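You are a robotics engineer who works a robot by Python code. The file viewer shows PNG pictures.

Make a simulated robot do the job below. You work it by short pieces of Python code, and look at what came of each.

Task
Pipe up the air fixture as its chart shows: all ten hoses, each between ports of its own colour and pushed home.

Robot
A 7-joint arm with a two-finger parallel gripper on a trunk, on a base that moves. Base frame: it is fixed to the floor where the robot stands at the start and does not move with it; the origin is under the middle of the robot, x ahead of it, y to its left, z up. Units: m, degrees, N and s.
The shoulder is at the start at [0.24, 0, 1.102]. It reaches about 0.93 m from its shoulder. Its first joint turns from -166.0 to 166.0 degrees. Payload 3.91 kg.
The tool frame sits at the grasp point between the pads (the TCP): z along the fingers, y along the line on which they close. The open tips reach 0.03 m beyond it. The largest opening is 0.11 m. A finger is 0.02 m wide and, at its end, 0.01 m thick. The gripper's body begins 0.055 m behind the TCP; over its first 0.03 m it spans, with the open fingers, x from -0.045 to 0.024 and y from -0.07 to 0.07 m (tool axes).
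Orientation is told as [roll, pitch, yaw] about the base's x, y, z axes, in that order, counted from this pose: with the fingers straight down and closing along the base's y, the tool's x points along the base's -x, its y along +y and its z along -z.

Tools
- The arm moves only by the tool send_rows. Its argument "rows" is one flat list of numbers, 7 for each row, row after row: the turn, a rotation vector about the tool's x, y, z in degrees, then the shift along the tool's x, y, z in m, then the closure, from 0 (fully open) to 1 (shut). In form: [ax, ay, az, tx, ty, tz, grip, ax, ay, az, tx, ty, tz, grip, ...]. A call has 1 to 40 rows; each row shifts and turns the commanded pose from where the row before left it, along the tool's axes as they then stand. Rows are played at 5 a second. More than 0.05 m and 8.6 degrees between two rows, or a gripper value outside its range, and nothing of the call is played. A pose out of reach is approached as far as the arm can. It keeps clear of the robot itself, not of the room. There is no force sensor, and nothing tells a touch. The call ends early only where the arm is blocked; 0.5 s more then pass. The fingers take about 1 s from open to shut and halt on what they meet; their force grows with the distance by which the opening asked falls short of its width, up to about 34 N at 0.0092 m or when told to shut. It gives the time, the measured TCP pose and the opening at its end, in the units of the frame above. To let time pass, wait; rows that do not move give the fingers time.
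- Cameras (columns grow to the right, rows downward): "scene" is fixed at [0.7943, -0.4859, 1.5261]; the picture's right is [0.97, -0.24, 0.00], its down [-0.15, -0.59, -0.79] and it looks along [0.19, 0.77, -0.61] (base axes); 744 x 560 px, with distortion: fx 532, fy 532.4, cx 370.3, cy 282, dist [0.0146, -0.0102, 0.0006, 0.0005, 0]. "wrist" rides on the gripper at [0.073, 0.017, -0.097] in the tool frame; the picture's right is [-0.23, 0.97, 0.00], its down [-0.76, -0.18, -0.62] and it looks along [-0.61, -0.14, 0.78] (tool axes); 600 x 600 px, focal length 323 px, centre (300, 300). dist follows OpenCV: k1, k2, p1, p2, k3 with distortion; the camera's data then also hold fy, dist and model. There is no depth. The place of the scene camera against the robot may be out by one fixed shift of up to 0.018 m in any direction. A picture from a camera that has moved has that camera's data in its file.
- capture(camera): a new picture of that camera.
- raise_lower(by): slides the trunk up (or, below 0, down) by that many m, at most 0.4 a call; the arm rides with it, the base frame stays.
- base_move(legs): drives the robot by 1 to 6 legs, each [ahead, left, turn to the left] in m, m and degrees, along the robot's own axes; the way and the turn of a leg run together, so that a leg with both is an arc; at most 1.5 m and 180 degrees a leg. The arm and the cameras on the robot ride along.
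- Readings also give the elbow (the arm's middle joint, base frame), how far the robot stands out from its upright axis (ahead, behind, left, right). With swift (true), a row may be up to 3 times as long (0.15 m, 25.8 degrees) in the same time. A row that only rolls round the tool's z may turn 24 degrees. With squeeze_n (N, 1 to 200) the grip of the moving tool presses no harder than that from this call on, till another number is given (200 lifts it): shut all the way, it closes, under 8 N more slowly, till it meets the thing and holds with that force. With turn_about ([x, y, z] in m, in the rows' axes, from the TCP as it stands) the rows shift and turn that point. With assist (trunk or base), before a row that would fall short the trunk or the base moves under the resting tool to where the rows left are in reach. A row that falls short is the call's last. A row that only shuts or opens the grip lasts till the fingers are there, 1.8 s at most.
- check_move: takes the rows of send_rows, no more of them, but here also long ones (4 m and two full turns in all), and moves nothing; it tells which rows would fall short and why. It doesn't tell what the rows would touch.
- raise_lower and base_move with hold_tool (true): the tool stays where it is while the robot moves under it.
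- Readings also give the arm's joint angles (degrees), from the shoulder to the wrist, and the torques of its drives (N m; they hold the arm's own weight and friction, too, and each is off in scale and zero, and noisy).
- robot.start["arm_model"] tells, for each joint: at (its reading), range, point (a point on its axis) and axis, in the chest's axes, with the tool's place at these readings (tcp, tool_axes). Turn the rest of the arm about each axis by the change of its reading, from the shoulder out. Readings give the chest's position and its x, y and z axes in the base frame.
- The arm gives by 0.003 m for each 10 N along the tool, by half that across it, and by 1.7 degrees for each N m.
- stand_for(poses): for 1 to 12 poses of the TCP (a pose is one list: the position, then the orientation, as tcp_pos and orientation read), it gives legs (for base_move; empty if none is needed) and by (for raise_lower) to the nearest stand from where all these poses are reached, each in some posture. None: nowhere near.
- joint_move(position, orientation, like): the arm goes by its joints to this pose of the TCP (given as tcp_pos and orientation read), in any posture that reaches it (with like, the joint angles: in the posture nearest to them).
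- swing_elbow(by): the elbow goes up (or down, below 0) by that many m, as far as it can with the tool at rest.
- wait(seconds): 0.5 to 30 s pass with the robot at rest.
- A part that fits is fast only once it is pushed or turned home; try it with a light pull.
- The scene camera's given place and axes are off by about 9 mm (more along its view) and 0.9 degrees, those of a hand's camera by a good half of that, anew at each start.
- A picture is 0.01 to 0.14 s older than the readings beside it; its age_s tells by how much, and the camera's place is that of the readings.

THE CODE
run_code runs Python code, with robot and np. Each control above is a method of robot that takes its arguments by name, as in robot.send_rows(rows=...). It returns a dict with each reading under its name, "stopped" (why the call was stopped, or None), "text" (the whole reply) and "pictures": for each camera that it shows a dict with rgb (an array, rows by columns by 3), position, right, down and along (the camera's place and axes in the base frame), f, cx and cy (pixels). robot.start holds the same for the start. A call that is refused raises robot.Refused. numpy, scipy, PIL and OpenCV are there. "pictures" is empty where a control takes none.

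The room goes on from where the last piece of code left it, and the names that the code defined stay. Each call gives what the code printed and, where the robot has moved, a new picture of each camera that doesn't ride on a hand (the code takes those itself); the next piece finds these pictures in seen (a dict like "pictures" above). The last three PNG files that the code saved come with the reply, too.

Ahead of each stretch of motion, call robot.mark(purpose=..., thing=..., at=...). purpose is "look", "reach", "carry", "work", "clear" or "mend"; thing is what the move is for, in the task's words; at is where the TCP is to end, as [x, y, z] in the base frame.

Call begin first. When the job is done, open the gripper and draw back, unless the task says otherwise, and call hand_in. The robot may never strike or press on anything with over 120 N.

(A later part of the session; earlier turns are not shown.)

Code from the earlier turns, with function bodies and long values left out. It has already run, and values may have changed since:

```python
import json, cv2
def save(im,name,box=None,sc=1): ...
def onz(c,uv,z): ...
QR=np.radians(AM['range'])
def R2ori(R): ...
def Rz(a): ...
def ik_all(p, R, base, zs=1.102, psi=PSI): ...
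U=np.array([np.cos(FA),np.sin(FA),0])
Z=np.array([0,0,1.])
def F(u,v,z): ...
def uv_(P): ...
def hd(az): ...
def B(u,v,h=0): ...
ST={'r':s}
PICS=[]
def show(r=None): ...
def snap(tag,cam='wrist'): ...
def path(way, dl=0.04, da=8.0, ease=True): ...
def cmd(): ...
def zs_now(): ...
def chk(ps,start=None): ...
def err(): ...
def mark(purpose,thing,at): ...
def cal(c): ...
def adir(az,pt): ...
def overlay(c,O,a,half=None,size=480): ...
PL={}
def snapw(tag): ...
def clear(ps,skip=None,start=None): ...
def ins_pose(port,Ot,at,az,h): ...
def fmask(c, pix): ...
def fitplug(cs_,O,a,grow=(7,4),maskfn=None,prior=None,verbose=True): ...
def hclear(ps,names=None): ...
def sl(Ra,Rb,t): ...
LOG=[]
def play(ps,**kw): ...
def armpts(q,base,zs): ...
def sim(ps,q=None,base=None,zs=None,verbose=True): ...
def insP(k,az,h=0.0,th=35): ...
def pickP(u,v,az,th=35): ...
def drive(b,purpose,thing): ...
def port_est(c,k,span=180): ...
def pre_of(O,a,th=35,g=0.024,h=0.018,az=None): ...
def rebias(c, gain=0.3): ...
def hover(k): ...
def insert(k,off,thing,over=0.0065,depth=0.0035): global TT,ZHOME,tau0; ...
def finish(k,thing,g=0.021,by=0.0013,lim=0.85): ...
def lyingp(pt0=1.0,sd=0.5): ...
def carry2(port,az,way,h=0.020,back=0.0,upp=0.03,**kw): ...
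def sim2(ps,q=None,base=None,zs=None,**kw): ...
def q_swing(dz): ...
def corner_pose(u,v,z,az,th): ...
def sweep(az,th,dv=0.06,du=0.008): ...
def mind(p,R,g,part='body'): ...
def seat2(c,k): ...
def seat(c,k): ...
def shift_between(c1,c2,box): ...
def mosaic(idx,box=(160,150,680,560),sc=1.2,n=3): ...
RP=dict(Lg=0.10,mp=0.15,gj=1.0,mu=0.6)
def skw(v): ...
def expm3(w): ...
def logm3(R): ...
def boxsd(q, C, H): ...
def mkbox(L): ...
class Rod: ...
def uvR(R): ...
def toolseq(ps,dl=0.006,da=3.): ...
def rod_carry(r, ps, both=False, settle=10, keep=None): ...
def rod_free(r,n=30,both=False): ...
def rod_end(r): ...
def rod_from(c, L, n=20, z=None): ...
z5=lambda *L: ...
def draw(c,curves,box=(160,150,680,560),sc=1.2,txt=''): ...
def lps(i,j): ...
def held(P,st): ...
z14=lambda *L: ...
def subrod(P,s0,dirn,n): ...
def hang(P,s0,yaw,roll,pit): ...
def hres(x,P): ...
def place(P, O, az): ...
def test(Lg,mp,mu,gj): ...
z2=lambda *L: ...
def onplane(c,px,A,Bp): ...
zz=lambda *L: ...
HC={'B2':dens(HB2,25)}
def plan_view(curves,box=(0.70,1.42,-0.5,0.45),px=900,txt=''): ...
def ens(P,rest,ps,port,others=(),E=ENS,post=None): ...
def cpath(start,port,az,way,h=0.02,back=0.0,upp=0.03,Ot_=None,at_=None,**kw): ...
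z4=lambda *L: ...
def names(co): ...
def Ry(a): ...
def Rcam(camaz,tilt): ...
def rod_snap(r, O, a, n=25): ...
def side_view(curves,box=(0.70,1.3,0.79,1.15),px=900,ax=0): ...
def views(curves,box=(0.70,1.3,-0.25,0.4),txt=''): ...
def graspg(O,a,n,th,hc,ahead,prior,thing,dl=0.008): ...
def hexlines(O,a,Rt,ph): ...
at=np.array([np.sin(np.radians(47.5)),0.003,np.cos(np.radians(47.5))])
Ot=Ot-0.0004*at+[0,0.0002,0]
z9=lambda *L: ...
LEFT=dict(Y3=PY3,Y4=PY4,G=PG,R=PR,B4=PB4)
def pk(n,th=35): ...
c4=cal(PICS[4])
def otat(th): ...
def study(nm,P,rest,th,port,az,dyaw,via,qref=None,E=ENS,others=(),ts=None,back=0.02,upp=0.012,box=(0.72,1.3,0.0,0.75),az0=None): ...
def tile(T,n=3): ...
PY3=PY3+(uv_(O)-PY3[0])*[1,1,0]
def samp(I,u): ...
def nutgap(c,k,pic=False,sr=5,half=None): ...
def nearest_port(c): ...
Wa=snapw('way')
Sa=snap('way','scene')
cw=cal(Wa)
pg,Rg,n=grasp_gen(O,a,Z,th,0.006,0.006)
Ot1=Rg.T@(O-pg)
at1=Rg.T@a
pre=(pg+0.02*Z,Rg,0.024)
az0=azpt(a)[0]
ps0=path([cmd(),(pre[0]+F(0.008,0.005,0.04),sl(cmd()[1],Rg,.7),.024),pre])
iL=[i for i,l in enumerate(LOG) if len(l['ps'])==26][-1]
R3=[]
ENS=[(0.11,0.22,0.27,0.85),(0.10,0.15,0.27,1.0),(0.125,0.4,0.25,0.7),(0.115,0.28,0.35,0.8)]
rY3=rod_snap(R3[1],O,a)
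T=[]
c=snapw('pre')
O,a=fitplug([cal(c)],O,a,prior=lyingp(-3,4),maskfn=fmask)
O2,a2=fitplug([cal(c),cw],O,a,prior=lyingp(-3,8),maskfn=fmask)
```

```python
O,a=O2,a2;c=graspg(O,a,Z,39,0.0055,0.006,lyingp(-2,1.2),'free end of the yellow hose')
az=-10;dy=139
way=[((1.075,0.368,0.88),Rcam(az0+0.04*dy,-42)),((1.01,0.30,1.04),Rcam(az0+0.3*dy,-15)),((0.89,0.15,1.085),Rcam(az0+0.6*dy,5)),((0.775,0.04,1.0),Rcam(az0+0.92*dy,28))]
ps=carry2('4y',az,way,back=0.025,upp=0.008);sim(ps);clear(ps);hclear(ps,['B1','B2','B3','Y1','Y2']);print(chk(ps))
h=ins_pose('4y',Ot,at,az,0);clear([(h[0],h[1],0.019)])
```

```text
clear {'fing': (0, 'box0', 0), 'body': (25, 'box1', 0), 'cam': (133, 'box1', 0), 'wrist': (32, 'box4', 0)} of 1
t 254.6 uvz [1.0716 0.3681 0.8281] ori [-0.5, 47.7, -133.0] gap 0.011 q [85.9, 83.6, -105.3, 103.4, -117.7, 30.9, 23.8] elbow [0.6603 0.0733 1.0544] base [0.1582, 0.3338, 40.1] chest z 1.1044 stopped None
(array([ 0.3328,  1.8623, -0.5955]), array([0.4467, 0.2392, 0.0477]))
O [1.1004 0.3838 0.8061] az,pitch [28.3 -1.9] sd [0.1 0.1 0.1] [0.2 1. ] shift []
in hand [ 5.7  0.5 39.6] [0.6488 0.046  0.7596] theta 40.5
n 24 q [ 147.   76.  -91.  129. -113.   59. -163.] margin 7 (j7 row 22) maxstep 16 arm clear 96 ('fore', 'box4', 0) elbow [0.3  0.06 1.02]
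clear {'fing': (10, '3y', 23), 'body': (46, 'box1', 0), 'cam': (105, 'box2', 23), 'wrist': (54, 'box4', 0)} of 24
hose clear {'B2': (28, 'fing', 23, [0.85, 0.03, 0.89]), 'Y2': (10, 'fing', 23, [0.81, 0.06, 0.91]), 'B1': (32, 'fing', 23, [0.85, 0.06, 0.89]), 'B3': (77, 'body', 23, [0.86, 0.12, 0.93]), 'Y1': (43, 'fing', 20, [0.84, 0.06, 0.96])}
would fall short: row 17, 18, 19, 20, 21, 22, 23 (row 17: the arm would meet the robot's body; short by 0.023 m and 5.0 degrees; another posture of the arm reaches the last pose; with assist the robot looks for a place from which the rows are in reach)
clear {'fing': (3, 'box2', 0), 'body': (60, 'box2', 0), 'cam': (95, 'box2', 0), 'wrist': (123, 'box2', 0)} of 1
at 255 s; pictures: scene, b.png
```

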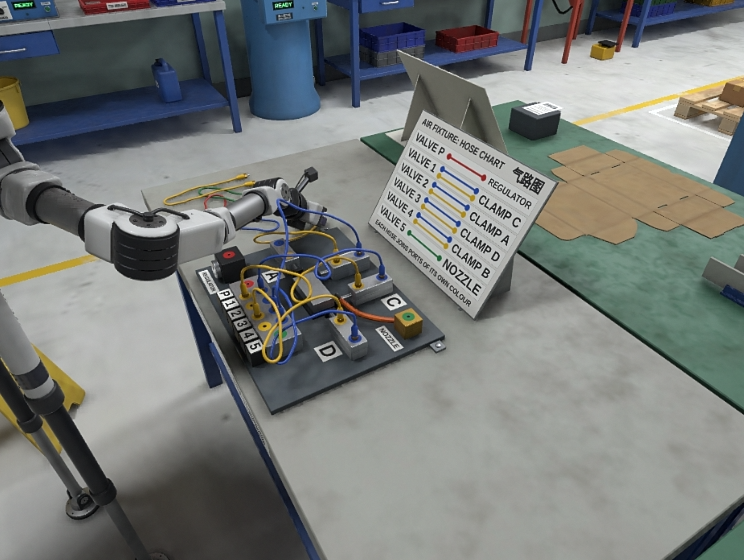

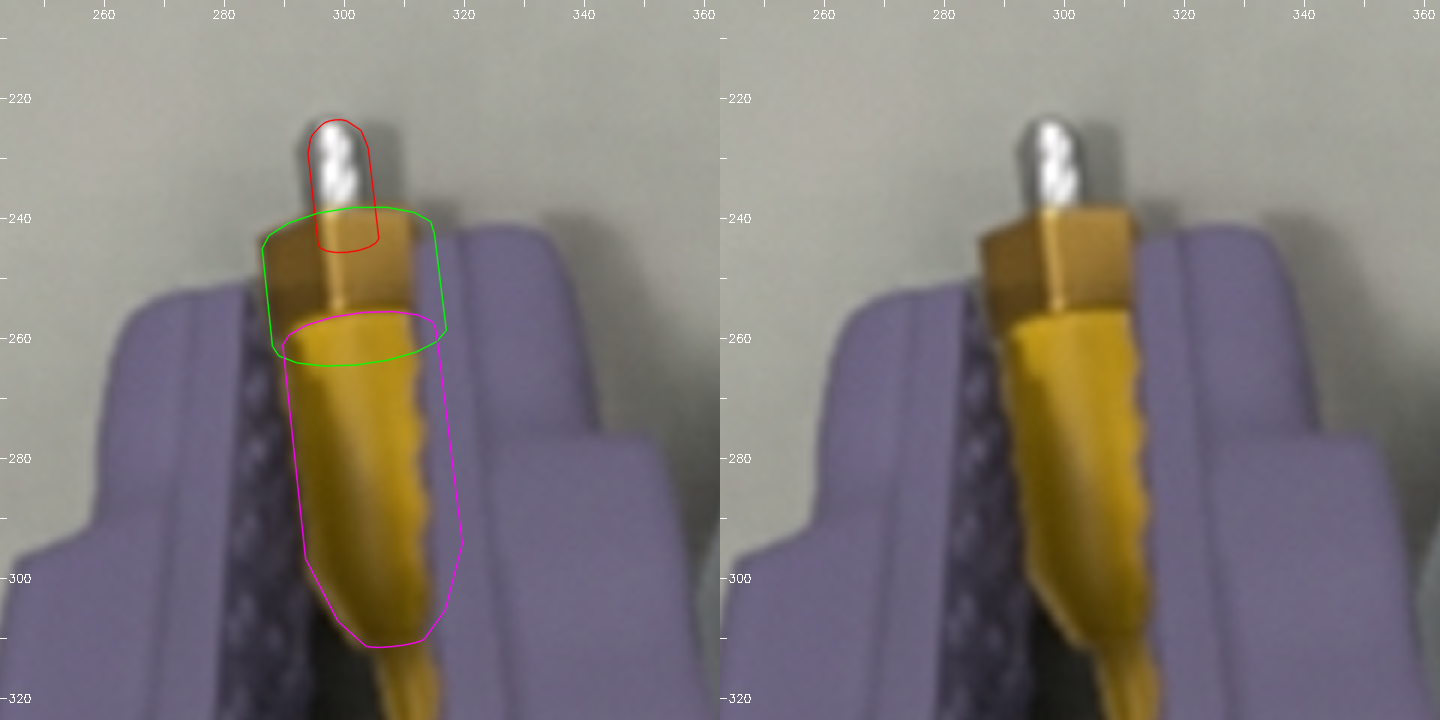

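```python
Q_=sim2(ps);bs=ST['r']['robot x, y, heading']
def rel(P,b): return Rz(-np.radians(b[2]))@(P-[b[0],b[1],0])
for i in range(13,20): A=armpts(Q_[i],bs,zs_now());print(i+1,Q_[i].round(),[rel(A[k],bs).round(2).tolist() for k in(2,3,4,5)])
Q,EL=ik_all(h[0],h[1],bs,zs_now());m=(Q[:,5]>0)&(Q[:,1]>0);print(np.c_[Q[m],np.array([rel(e,bs) for e in EL[m]])*100][::2].round())
print(robot.stand_for(poses=[[float(x) for x in np.r_[h[0],R2ori(h[1])]]])['text'])
```

```text
14 [107. 111. -78. 104. -73.  96. -93.] [[0.21, -0.1, 1.14], [0.17, -0.33, 1.24], [0.29, -0.36, 1.26], [0.53, -0.36, 1.29]]
15 [ 113.  109.  -76.  108.  -76.   95. -102.] [[0.2, -0.09, 1.14], [0.14, -0.32, 1.23], [0.26, -0.36, 1.26], [0.5, -0.36, 1.28]]
16 [ 118.  107.  -75.  112.  -79.   94. -111.] [[0.19, -0.09, 1.14], [0.11, -0.32, 1.22], [0.22, -0.36, 1.24], [0.46, -0.37, 1.27]]
17 [ 124.  104.  -75.  116.  -83.   91. -120.] [[0.18, -0.09, 1.13], [0.07, -0.31, 1.2], [0.18, -0.35, 1.23], [0.43, -0.37, 1.26]]
18 [ 130.  100.  -75.  120.  -87.   87. -129.] [[0.17, -0.08, 1.12], [0.04, -0.29, 1.18], [0.15, -0.34, 1.2], [0.39, -0.37, 1.24]]
19 [ 135.   96.  -75.  124.  -91.   83. -137.] [[0.16, -0.08, 1.12], [0.01, -0.28, 1.15], [0.12, -0.33, 1.18], [0.36, -0.37, 1.21]]
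20 [ 140.   92.  -77.  127.  -95.   78. -145.] [[0.16, -0.07, 1.11], [-0.01, -0.26, 1.12], [0.09, -0.32, 1.15], [0.33, -0.36, 1.19]]
[[ 132.  124. -123.  129. -136.   12. -110.    6.  -25.  129.]
 [ 137.  116. -116.  129. -120.   19. -132.    2.  -25.  125.]
 [ 141.  108. -110.  129. -115.   27. -142.   -1.  -24.  120.]
 [ 144.   99. -105.  129. -113.   35. -149.   -3.  -24.  115.]
 [ 146.   90. -101.  129. -113.   43. -155.   -4.  -23.  110.]
 [ 147.   81.  -97.  129. -114.   52. -160.   -4.  -22.  105.]
 [ 148.   72.  -92.  129. -116.   60. -164.   -3.  -21.   99.]
 [ 148.   63.  -88.  129. -118.   68. -169.   -1.  -20.   94.]
 [ 134.   29.  -60.  129. -133.   97.  170.   13.  -16.   80.]
 [ 121.   22.  -44.  129. -139.  104.  164.   18.  -15.   78.]
 [  98.   17.  -17.  129. -145.  109.  156.   23.  -14.   77.]
 [  66.   17.   17.  129. -153.  114.  148.   29.  -13.   77.]
 [  16.   68.   90.  129.  149.  112.   85.   55.  -12.   97.]
 [  16.   77.   94.  129.  142.  107.   77.   57.  -13.  102.]
 [  17.   86.   99.  129.  136.  101.   70.   57.  -14.  107.]
 [  19.   95.  103.  129.  131.   95.   63.   57.  -15.  113.]
 [  21.  103.  108.  129.  127.   88.   58.   56.  -16.  118.]
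 [  25.  112.  113.  129.  123.   80.   53.   53.  -17.  123.]
 [  29.  120.  119.  129.  120.   72.   48.   51.  -18.  127.]]
legs: []
by: 0.0
at 255 s; pictures: scene
```

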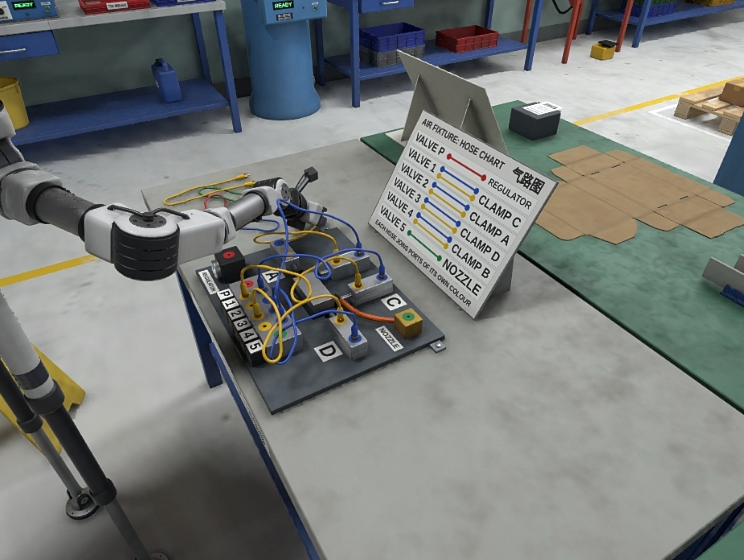

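```python
def bm2(pR,base,zs,j1=112):
    Q,EL=ik_all(pR[0],pR[1],base,zs)
    m=(Q[:,2]<0)&(Q[:,5]>0)&(Q[:,1]>0)&(EL[:,2]>0.95) if len(Q) else []
    if not np.any(m): return -9
    M=np.minimum(Q[m]-np.degrees(QR[:,0]),np.degrees(QR[:,1])-Q[m]);M[:,3]=np.minimum(M[:,3],Q[m,3]-20);M[:,0]=np.minimum(M[:,0],j1+8-Q[m,0]);M[:,6]=30;return max(-9,int(M.min(1).max()))
tk={'4y':insP('4y',0,th=40),'2b':insP('2b',0,th=38),'2y':insP('2y',0,th=38),'5':insP('5',10,th=40),'P-40':insP('P',-40,th=40),'R-60':insP('R',-60),'Ay-110':insP('Ay',-110),'Ay-60':insP('Ay',-60),'Ab-90':insP('Ab',-90),'Y4a':pk('Y4a'),'Gb':pk('Gb'),'B4b45':pk('B4b',45),'Ra50':pk('Ra',50),'free':pickP(1.02,0.42,35,42),'N90':insP('N',90)}
res=[]
for u in(0.0,0.05,0.10,0.15,0.2):
    for v in(0.05,0.12,0.2,0.28):
        for hh in(-30,-15,0,15,30):
            m=[bm2(t,B(u,v,hh),1.103) for t in tk.values()];res.append((sum(min(x,10) for x in m[:-1]),u,v,hh,m))
print(' '*20,' '.join('%6s'%k for k in tk))
for s_,u,v,hh,m in sorted(res,reverse=True)[:16]: print('%4d %.2f %5.2f %3d '%(s_,u,v,hh),' '.join('%6d'%x for x in m))
```

```text
4y     2b     2y      5   P-40   R-60 Ay-110  Ay-60  Ab-90    Y4a     Gb  B4b45   Ra50   free    N90
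 137 0.15  0.28 -15      12     12      7     21     11     15     16     22     17     28     18     30     17     29     -9
 136 0.15  0.20  15       7     15     10      9     11     17     17     22     18     28     25     30     18     30     -9
 134 0.05  0.28  15      17     23     19     19     29     21     14     28     22     27      9      5     15     30     -9
 133 0.15  0.20   0       9     10      4     18     10     15     16     21     17     28     14     30     17     27     -9
 131 0.15  0.28   0      16     16     11      2      9     17     17     21     17     27     24     30     18     30     -9
 129 0.15  0.28  15       5     12      7      7     12     18     17     25     18     24     25     30     19     30     -9
 121 0.10  0.28  15      11     17     13     13     21     19     19     26     20     25     29     25     -9     30     -9
 120 0.10  0.28  30       5      8      5      8     17     23     20     29     21     24     29     20      4     30     -9
 120 0.10  0.20  15      13     21     18     14     20     19     18     23     19     28      9     23     -9     30     -9
 116 0.15  0.12  30       2      9      6      1     15     17     17     22     18     28     15     28      8     30     -9
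 114 0.15  0.12  15       8     10      5     11     12     15     16     21     17     22     -9     29     13     27     -9
 114 0.10  0.28   0      23     24     18      3     18     19     18     23     19     28     21     25     -9     30     -9
 112 0.20  0.28   0      11      8      3      0      1     11     16     20     15     27     21     30     18     27     -9
 109 0.10  0.20  30       5     10      7      6     23     20     18     27     21     27     18     20     -9     30     -9
 108 0.20  0.20  15       2      8      3      3      2     13     16     21     16     28     22     30     19     26     -9
 106 0.15  0.20  30       0      4      1      1     16     19     19     25     19     25     28     29     10     30     -9
at 255 s; pictures: none, as the robot has not moved
```

```python
print(' '*15,' '.join('%6s'%k for k in tk))
for u,v,hh in[(0.125,0.27,5),(0.13,0.28,0),(0.12,0.28,-8),(0.13,0.28,-8),(0.13,0.24,8),(0.12,0.28,8)]:
    print('%.2f %5.2f %3d '%(u,v,hh),' '.join('%6d'%bm2(t,B(u,v,hh),1.103) for t in tk.values()))
def ridden(pRg,b0,b1):
    Rr=Rz(np.radians(b1[2]-b0[2]));return (np.r_[b1[0],b1[1],0]+Rr@(pRg[0]-[b0[0],b0[1],0]),Rr@pRg[1],pRg[2])
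def ride(pRg,b0,b1,n=8): return [ridden(pRg,b0,tuple(np.array(b0)*(1-t)+np.array(b1)*t)) for t in np.linspace(0,1,n+1)[1:]]
for bN in(B(0.125,0.275,3),B(0.125,0.28,-5)):
    top=(F(1.03,0.33,1.08),Rcam(az0+75,-5),0)
    psA=path([cmd(),(F(1.075,0.368,0.88),Rcam(az0+6,-42),0),top]);qa,_,_=sim(psA);rd=ride(top,bs,bN);print(uv_(rd[-1][0]).round(3))
    for az in(-10,0,8):
        ph,Rh=ins_pose('4y',Ot,at,az,0.02);psB=path([rd[-1],(F(0.775,0.035,1.0),Rcam(az+165,28),0),(ph+0.008*Z-0.025*hd(az),Rh,0),(ph,Rh,0)]);print(az,end=' ');sim(psB,qa,base=bN);print('    max j1',sim2(psB,qa,bN)[:,0].max().round())
hclear(psA+rd+psB,['B1','B2','B3','Y1','Y2'])
```

```text
4y     2b     2y      5   P-40   R-60 Ay-110  Ay-60  Ab-90    Y4a     Gb  B4b45   Ra50   free    N90
0.12  0.27   5      16     21     15      3     14     19     18     23     19     27     27     29     13     30     -9
0.13  0.28   0      19     19     14     -9     13     18     18     22     18     27     27     30     16     30     -9
0.12  0.28  -8      18     18     13     28     15     17     17     22     18     28     18     28      9     30     -9
0.13  0.28  -8      17     17     11     27     13     17     17     22     18     28     23     29     12     30     -9
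0.13  0.24   8      14     19     13     14     13     18     17     22     19     28     27     29     13     30     -9
0.12  0.28   8      13     20     16     11     16     19     18     24     19     26     28     29     10     30     -9
n 12 q [ 72. 110. -87.  79. -66.  95. -73.] margin 13 (j2 row 11) maxstep 17 arm clear 97 ('fore', 'box4', 0) elbow [0.72 0.15 1.23]
[0.878 0.047 1.08 ]
-10 n 14 q [ 105.   89.  -97.  128. -124.   54. -133.] margin 13 (j2 row 2) maxstep 10 arm clear 184 ('fore', '3y', 13) elbow [ 0.33 -0.07  1.1 ]
    max j1 108.0
0 n 16 q [ 107.   84.  -94.  126. -115.   53. -152.] margin 13 (j2 row 2) maxstep 7 arm clear 187 ('fore', '3y', 15) elbow [ 0.31 -0.07  1.07]
    max j1 110.0
8 n 17 q [ 108.   81.  -92.  123. -107.   54. -168.] margin 2 (j7 row 15) maxstep 9 arm clear 188 ('fore', 'box2', 16) elbow [ 0.31 -0.06  1.04]
    max j1 111.0
n 12 q [ 72. 110. -87.  79. -66.  95. -73.] margin 13 (j2 row 11) maxstep 17 arm clear 97 ('fore', 'box4', 0) elbow [0.72 0.15 1.23]
[ 0.838 -0.051  1.08 ]
-10 n 15 q [  94.   91.  -98.  131. -126.   56. -126.] margin 12 (j4 row 13) maxstep 11 arm clear 184 ('fore', '3y', 14) elbow [ 0.34 -0.1   1.11]
    max j1 97.0
0 n 17 q [  97.   86.  -95.  129. -118.   53. -146.] margin 13 (j2 row 3) maxstep 7 arm clear 187 ('fore', '3y', 16) elbow [ 0.32 -0.1   1.08]
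    max j1 101.0
8 n 18 q [  99.   82.  -93.  126. -110.   53. -162.] margin 8 (j7 row 16) maxstep 9 arm clear 188 ('fore', 'box2', 17) elbow [ 0.31 -0.1   1.05]
    max j1 102.0
hose clear {'B2': (29, 'fing', 37, [0.85, 0.03, 0.89]), 'Y2': (16, 'fing', 37, [0.81, 0.06, 0.88]), 'B1': (36, 'fing', 37, [0.85, 0.06, 0.89]), 'B3': (80, 'fing', 17, [0.92, 0.03, 0.97]), 'Y1': (46, 'fing', 34, [0.84, 0.06, 0.96])}
at 255 s; pictures: none, as the robot has not moved
```

```python
print('sign foot',uv_(onz(c4,(350/3,378/3),0)).round(2));bN=B(0.125,0.275,3)
assert chk(psA).startswith('every');mark('carry','yellow hose to valve 4',top[0]);play(psA);show()
Wd=drive(bN,'carry','yellow hose to valve 4');Sd=snap('moved','scene');save(Wd['rgb'],'b.png',None,1.5)
az=-2;ph,Rh=ins_pose('4y',Ot,at,az,0.02);psB=path([cmd(),(F(0.775,0.035,1.0),Rcam(az+165,28),0),(ph+0.008*Z-0.025*hd(az),Rh,0),(ph,Rh,0)]);sim(psB);clear(psB);t_=chk(psB);print(t_)
```

```text
sign foot [-0.08  0.83  0.  ]
t 257.4 uvz [1.0315 0.3303 1.0792] ori [-0.1, 4.9, -57.4] gap 0.011 q [71.7, 110.3, -87.0, 79.2, -65.6, 95.2, -72.8] elbow [0.718  0.1457 1.2297] base [0.1582, 0.3338, 40.1] chest z 1.1044 stopped None
t 259.2 uvz [0.8785 0.0477 1.0799] ori [-0.2, 5.0, -78.4] gap 0.0109 q [71.9, 110.3, -87.0, 79.3, -65.6, 95.2, -72.7] elbow [ 0.52   -0.0121  1.232 ] base [0.0492, 0.3011, 19.1] chest z 1.1048 stopped None
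base uv [0.1317 0.2752 0.    ]
n 15 q [ 108.   86.  -95.  127. -117.   53. -149.] margin 13 (j2 row 1) maxstep 7 arm clear 187 ('fore', '3y', 14) elbow [ 0.31 -0.07  1.07]
clear {'fing': (11, '3y', 14), 'body': (79, '3y', 14), 'cam': (111, 'box2', 14), 'wrist': (142, 'box2', 14)} of 15
every row is in reach
at 259 s; pictures: scene, b.png
```

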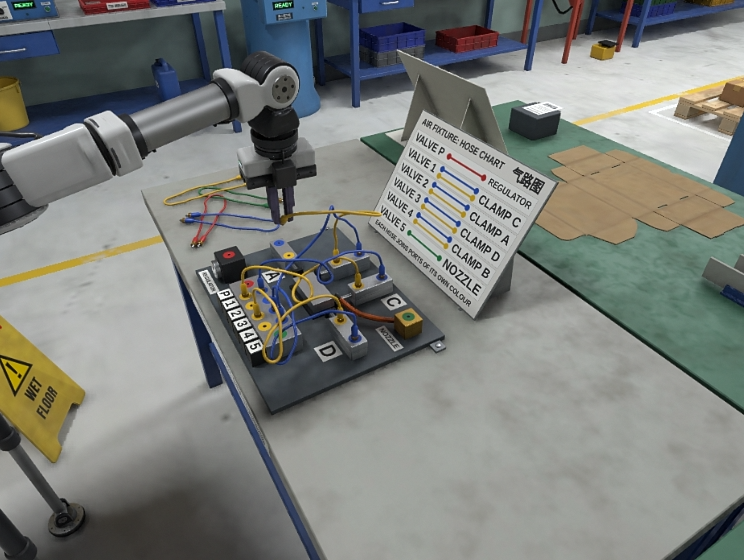

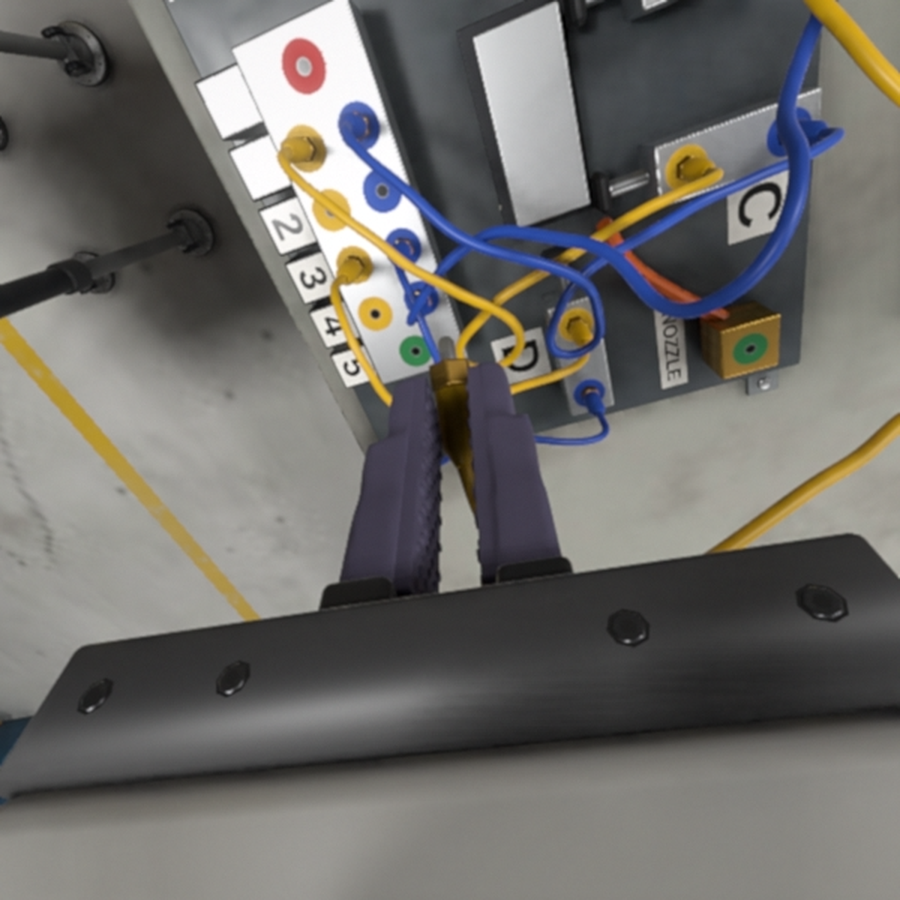

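```python
for k in('P','2b','4y','N'): port_est(Wd,k)
assert t_.startswith('every');mark('carry','yellow hose to valve 4',psB[-1][0]);play(psB);show();print(err());c,o=hover('4y');save(PICS[-1]['rgb'],'b.png',(170,150,460,400),4)
```

```text
port P shift px [-0.3  0.7] contrast 61 est-map [-0.4 -0.3  0. ]
port 2b shift px [-0.   0.6] contrast 43 est-map [-0.2 -0.4  0.1]
port 4y shift px [-0.1  0.8] contrast 64 est-map [-0.4 -0.7  0.3]
port N shift px [0.2 0.7] contrast 15 est-map [ 0.  -0.7  0.4]
t 262.7 uvz [0.7919 0.0317 0.9044] ori [0.2, -40.6, 14.0] gap 0.0109 q [107.5, 85.8, -95.2, 126.6, -116.2, 51.9, -148.5] elbow [ 0.3119 -0.0671  1.0765] base [0.0489, 0.3011, 19.0] chest z 1.1047 stopped None
(array([-0.0756, -0.0035, -1.5783]), array([-0.1357, -0.0975,  0.3396]))
port 4y shift px [-0.5  2.4] contrast 41 est-map [ 0.4 -0.5  0.9]
tip-port [-0.3  0.8  8.9] tilt [0.1 0.3]
at 263 s; pictures: scene, a.png, b.png
```

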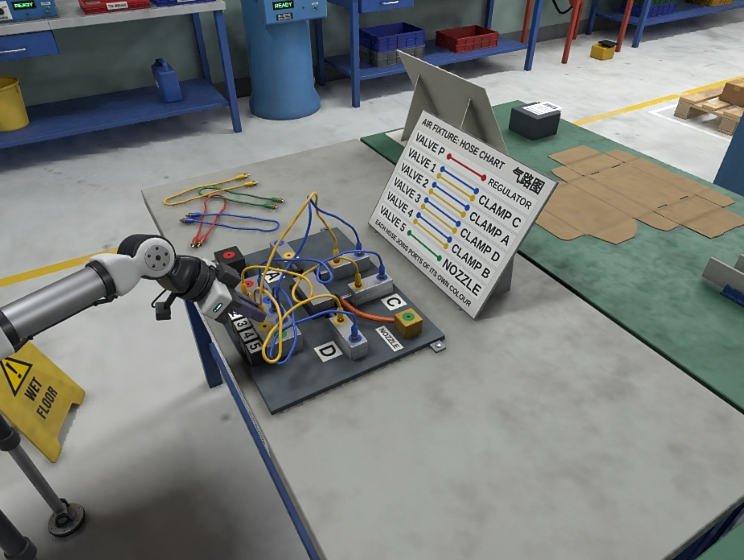

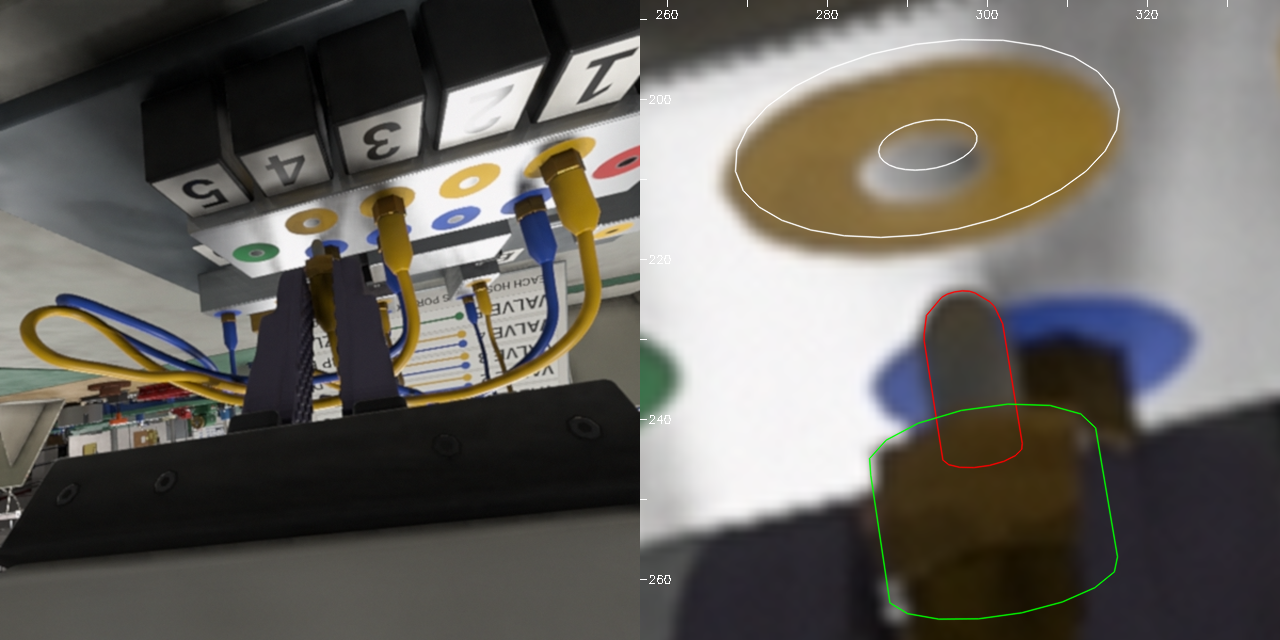

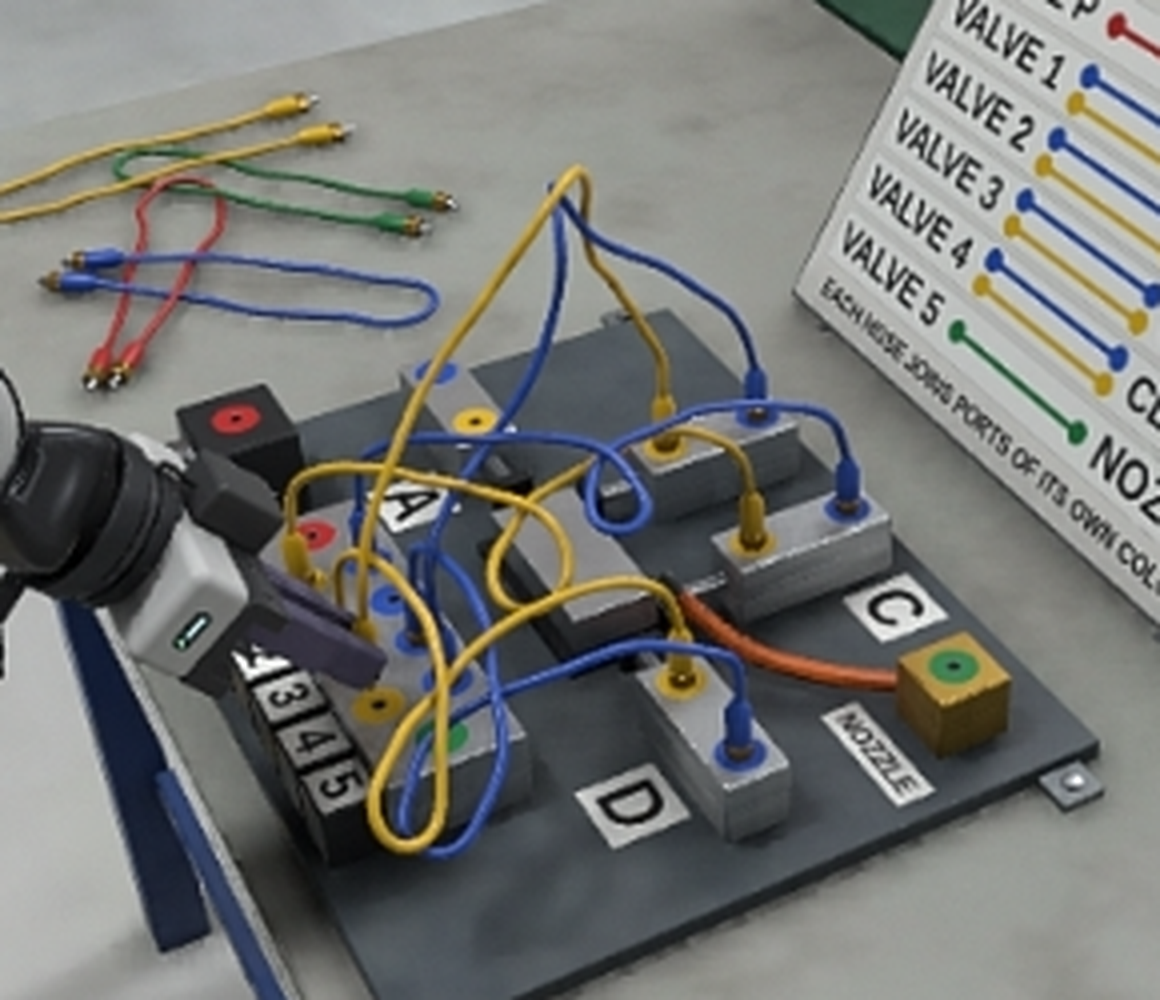

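```python
ok=insert('4y',o+0.0004*Z+0.0002*U,'yellow hose into valve 4',over=0.007);print(ok,ST.get('press'),nutgap(PICS[-1],'4y'))
```

```text
enter err [0.4 0.3 1.7] force [0.7 0.1 1.9] seat 8.2 edges [-2.3, -0.9] GAP 9.8 fingers 0.0109
press err [-0.8 -0.2  8.2] force [ 3.4  1.1 10.2] seat -0.3 edges [-2.1, -0.8] GAP 1.15 fingers 0.0109
True (np.float64(-0.3), 1.15, np.float64(10.2)) (np.float64(0.0), 21, 0.6)
at 266 s; pictures: scene, a.png
```

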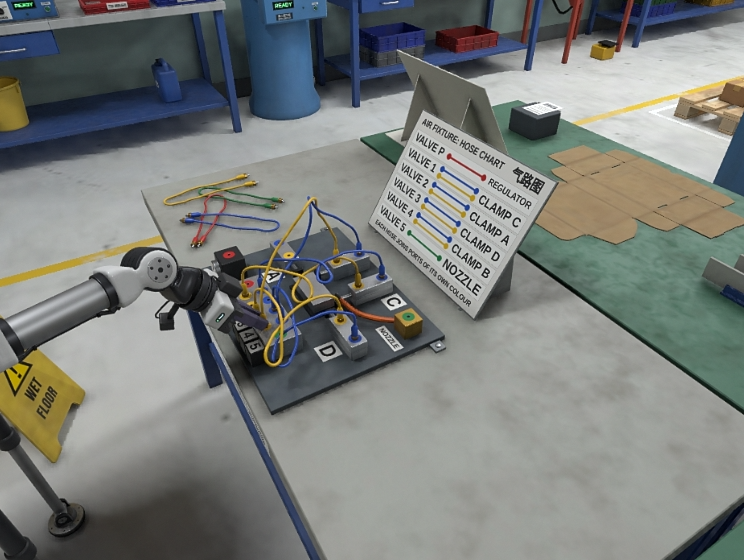

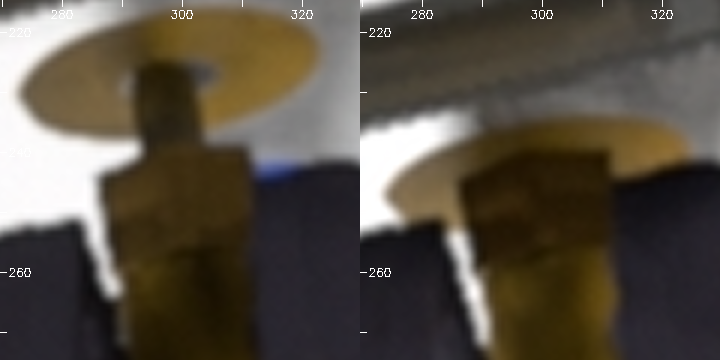

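```python
ok=finish('4y','yellow hose in valve 4',g=0.019,by=0.002);print(ok,nutgap(PICS[-1],'4y'));show()
cw=cal(Wa)
def refit(nm,c,z=None):
    O,a=PL[nm];O=O+F(-0.003,-0.008,0);O,a=fitplug([cal(c)],O,a,prior=lyingp(0),maskfn=fmask);return O,a
for nm in('Ga','Gb','Rb'):
    try: print(nm,uv_(PL[nm][0]).round(3),end=' ');refit(nm,Wa)
    except Exception as e: print(e)
OFF=np.array([-0.003,-0.008,0])
for k in('Y4','G','R','B4'):
    LEFT[k]=LEFT[k]+OFF
    for e in'ab': PL[k+e]=(PL[k+e][0]+F(*OFF),PL[k+e][1])
save(draw(Wa,[(LEFT[k],(255,255,255)) for k in('G','R','B4')],box=(0,100,250,420),sc=3),'b.png')
P=LEFT['B4'][::-1].copy();T=[]
for port,az,dy,via in[('Ab',-90,-65,[(0.92,0.52,0.93),(0.95,0.38,0.94)]),('Ab',-90,-65,[(0.93,0.55,0.93),(1.06,0.42,0.97),(1.02,0.33,0.95)]),('Ab',-125,-100,[(0.93,0.55,0.93),(1.08,0.42,1.0),(1.02,0.33,0.96)]),('Ab',-50,-25,[(0.93,0.55,0.93),(1.05,0.36,1.0),(0.98,0.28,0.98)]),('2b',0,25,[(0.9,0.5,0.95),(0.87,0.3,1.02),(0.79,0.12,1.02)]),('2b',0,25,[(0.85,0.5,0.93),(0.76,0.3,0.95),(0.76,0.13,0.95)])]:
    T.append(study('B4b',P,None,40,port,az,dy,via,E=ENS[:3],box=(0.68,1.2,0.0,0.7))[0])
save(tile(T,3),'a.png')
```

```text
pull err [-0.4 -0.3 -0.2] force [ 5.5  0.4 -2.5] seat -0.3 edges [-2.0, -0.8] GAP 1.1 fingers 0.0109
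open err [-0.4  1.8 -1.2] force [ 0.5 -0.5  0.2] seat 0.5 edges [0.1, -0.2] GAP 0.55 fingers 0.019
True (np.float64(0.1), 22, 0.73)
t 266.9 uvz [0.7917 0.0327 0.8861] ori [0.0, -40.4, 14.3] gap 0.019 q [107.5, 83.8, -97.4, 125.9, -119.0, 51.6, -148.8] elbow [ 0.3105 -0.0667  1.065 ] base [0.0488, 0.3011, 19.0] chest z 1.1059 stopped None
Ga [1.022 0.517 0.806] O [1.0158 0.5075 0.8061] az,pitch [-47.    0.6] sd [0.1 0.1 0.1] [0.2 0.4] shift []
Gb [1.047 0.536 0.806] O [1.0443 0.5286 0.806 ] az,pitch [-50.8   0.6] sd [0.1 0.1 0.1] [0.2 0.3] shift []
Rb [0.795 0.437 0.806] O [0.7872 0.434  0.8062] az,pitch [-133.4    1.4] sd [0.2 0.1 0.1] [0.7 0.5] shift []
B4b Ab -90 -65 q0 [  13.   86. -109.   60.  -36.   89. -114.] n 17 q [  12.  120. -143.   82.  -71.   82.  -38.] margin 0 (j2 row 11) maxstep 7 arm clear 121 ('elbow', 'box3', 0) elbow [0.7  0.26 1.26]
    (array([0.815, 0.526, 0.805]), 104, -1) top 0.93
    (array([0.824, 0.518, 0.806]), 103, 0) top 0.92
    (array([0.918, 0.418, 0.805]), 102, -7) top 0.92
B4b Ab -90 -65 q0 [  13.   86. -109.   60.  -36.   89. -114.] n 18 q [  11.  120. -144.   82.  -70.   81.  -38.] margin 2 (j3 row 17) maxstep 10 arm clear 122 ('elbow', 'box3', 0) elbow [0.7  0.26 1.26]
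    (array([0.83 , 0.56 , 0.805]), 99, -5) top 0.92
    (array([0.829, 0.539, 0.805]), 99, 0) top 0.92
    (array([0.939, 0.424, 0.805]), 90, -7) top 0.92
B4b Ab -125 -100 q0 [  13.   86. -109.   60.  -36.   89. -114.] SHORT 0.053 n 21 q [  -7.   87. -120.    2.  -90.  114.  -49.] margin -16 (j4 row 12) maxstep 23 arm clear 122 ('elbow', 'box3', 0) elbow [0.72 0.37 1.07]
    (array([0.918, 0.449, 0.805]), 97, -2) top 0.92
    (array([0.895, 0.481, 0.805]), 98, 0) top 0.93
    (array([0.935, 0.424, 0.805]), 93, -7) top 0.92
B4b Ab -50 -25 q0 [  13.   86. -109.   60.  -36.   89. -114.] n 18 q [  31.  120. -125.  106. -104.   72.  -51.] margin 0 (j2 row 14) maxstep 15 arm clear 122 ('elbow', 'box3', 0) elbow [0.67 0.16 1.27]
    (array([0.959, 0.398, 0.805]), 104, -11) top 0.92
    (array([0.94 , 0.399, 0.805]), 105, -11) top 0.93
    (array([0.983, 0.375, 0.805]), 97, -16) top 0.93
B4b 2b 0 25 q0 [  13.   86. -109.   60.  -36.   89. -114.] n 20 q [  94.  105. -105.  129. -122.   40. -124.] margin 0 (j2 row 11) maxstep 13 arm clear 122 ('elbow', 'box3', 0) elbow [ 0.4  -0.06  1.19]
    (array([0.869, 0.346, 0.806]), 112, -21) top 0.93
    (array([0.852, 0.347, 0.809]), 115, -16) top 0.92
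    (array([0.887, 0.347, 0.805]), 103, -22) top 0.93
B4b 2b 0 25 q0 [  13.   86. -109.   60.  -36.   89. -114.] n 18 q [  93.  108. -107.  129. -122.   37. -121.] margin 0 (j2 row 9) maxstep 12 arm clear 122 ('elbow', 'box3', 0) elbow [ 0.4  -0.06  1.21]
    (array([0.825, 0.359, 0.805]), 123, -14) top 0.92
    (array([0.824, 0.359, 0.805]), 124, -13) top 0.92
    (array([0.837, 0.346, 0.806]), 119, -21) top 0.93
at 267 s; pictures: scene, b.png, a.png
```

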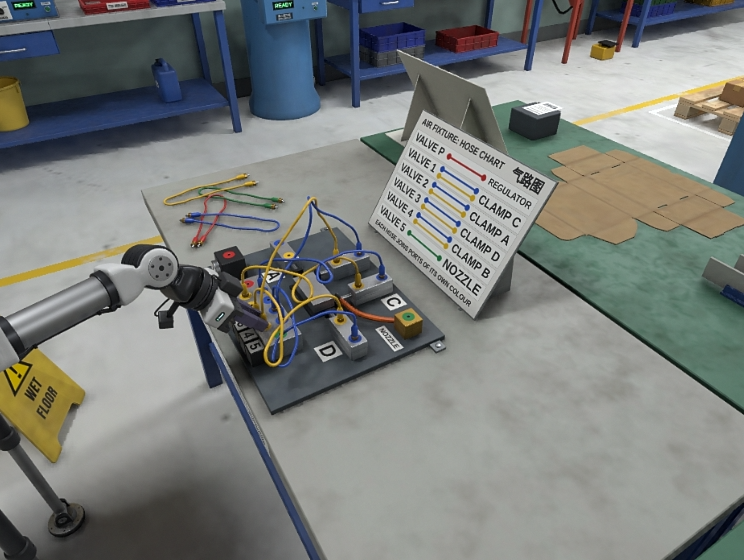

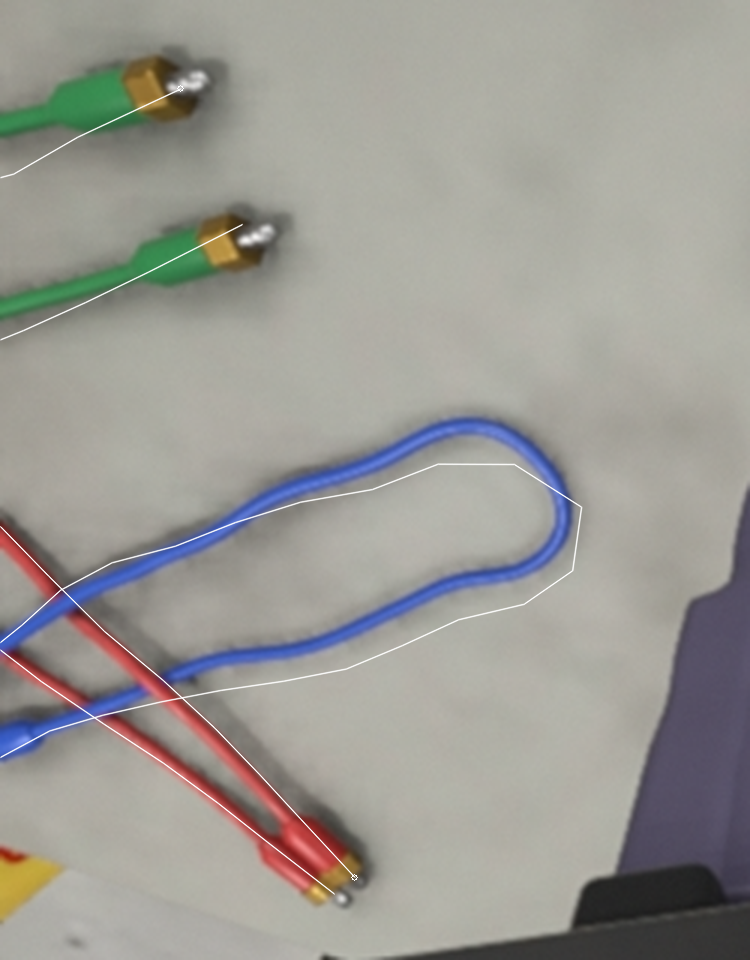

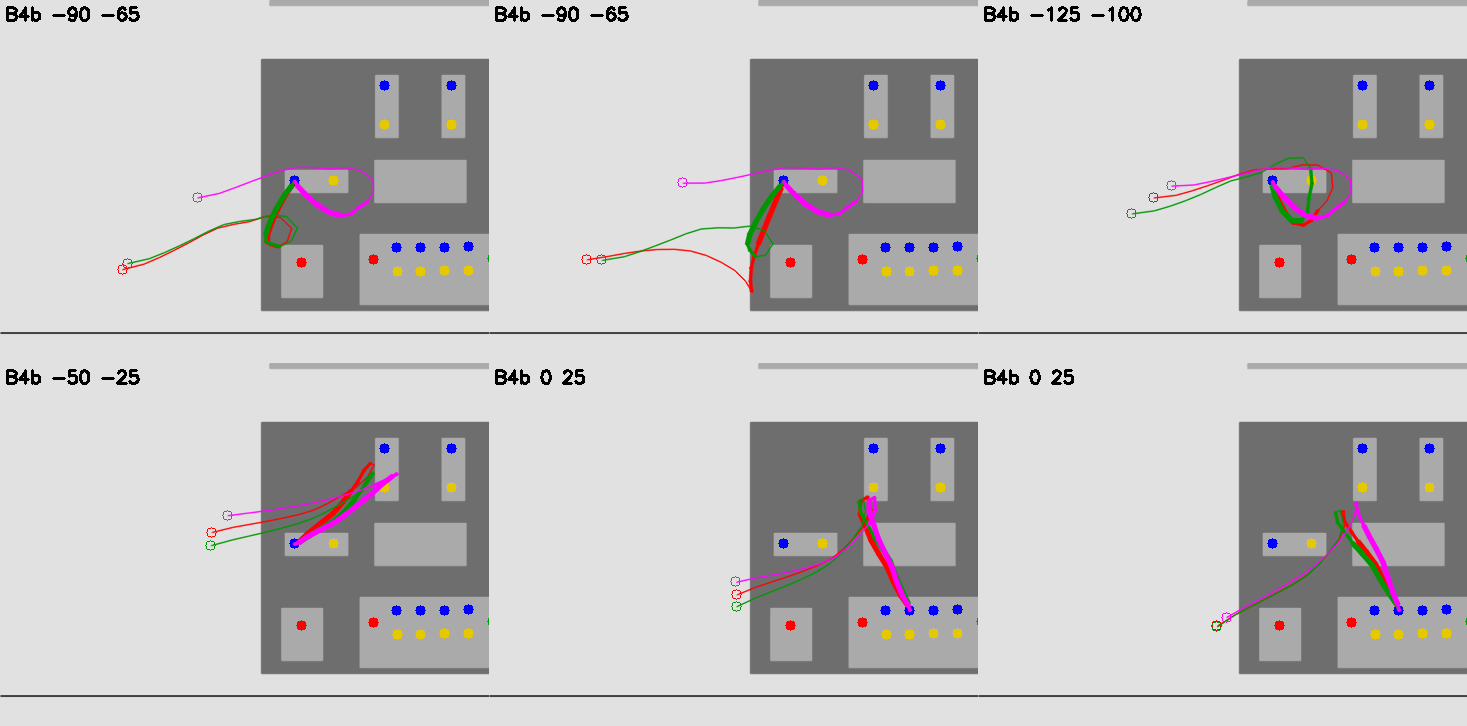

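```python
p0,R0c,g0=cmd();Ra=Rcam(178,37)
w3=(F(0.755,0.05,0.99),Rcam(175,22),0.021)
psA=path([cmd(),(p0-0.018*R0c[:,2]+0.002*Z,sl(R0c,Ra,.45),g0),(p0-0.04*R0c[:,2]+0.008*Z-0.005*U,Ra,g0),w3],dl=0.03);q1,_,_=sim(psA);clear(psA,skip='4y');hclear(psA,['B1','Y2','Y1']);assert chk(psA).startswith('every')
O,a=PL['B4b'];pre=pre_of(O,adir(160,0),th=38,h=0.085,g=0.022)
psB=path([w3,(F(0.76,0.25,1.02),Rcam(168,-10),.022),(pre[0]+F(-0.02,-.07,.04),Rcam(161,-45),.022),pre]);q_,m_,cl_=sim(psB,q1);clear(psB);hclear(psB,['Y1','B3']);t_=chk(psA+psB);print(t_);assert t_.startswith('every') and cl_>0.05
mark('clear','yellow hose at valve 4',w3[0]);play(psA);Wa=snapw('off');save(Wa['rgb'],'b.png',None,1.5)
mark('reach','blue hose for valve 2',pre[0]);play(psB);show();c=snapw('pre');print(rebias(c));save(c['rgb'],'a.png',None,2);Sb=snap('pre','scene');save(Sb['rgb'],'c.png',(170,150,460,400),4)
```

```text
n 5 q [ 104.  101.  -83.  126.  -89.   71. -148.] margin 16 (j4 row 1) maxstep 9 arm clear 186 ('fore', '4y', 0) elbow [ 0.34 -0.07  1.18]
clear {'fing': (8, '3y', 0), 'body': (79, 'box2', 0), 'cam': (115, 'box2', 0), 'wrist': (143, 'box2', 0)} of 5
hose clear {'Y2': (14, 'fing', 0, [0.81, 0.06, 0.88]), 'B1': (40, 'fing', 0, [0.85, 0.06, 0.89]), 'Y1': (58, 'body', 0, [0.82, 0.11, 0.94])}
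n 15 q [  12.   89. -100.   59.  -37.  100. -110.] margin 12 (j2 row 5) maxstep 9 arm clear 145 ('elbow', 'box3', 14) elbow [0.73 0.26 1.09]
clear {'fing': (84, 'box0', 14), 'body': (111, 'box0', 14), 'cam': (223, 'box0', 14), 'wrist': (149, 'box0', 14)} of 15
hose clear {'B3': (95, 'fing', 1, [0.86, 0.12, 0.93]), 'Y1': (59, 'fing', 0, [0.83, 0.09, 0.94])}
every row is in reach
t 272.7 uvz [0.8372 0.5617 0.9087] ori [0.5, 52.1, -3.5] gap 0.0213 q [13.0, 89.1, -99.3, 59.3, -37.3, 100.5, -110.0] elbow [0.7285 0.2617 1.0859] base [0.0488, 0.3011, 19.0] chest z 1.0972 stopped None
[-0.1797 -1.4799 -1.2468]
at 273 s; pictures: scene, b.png, a.png, c.png
```

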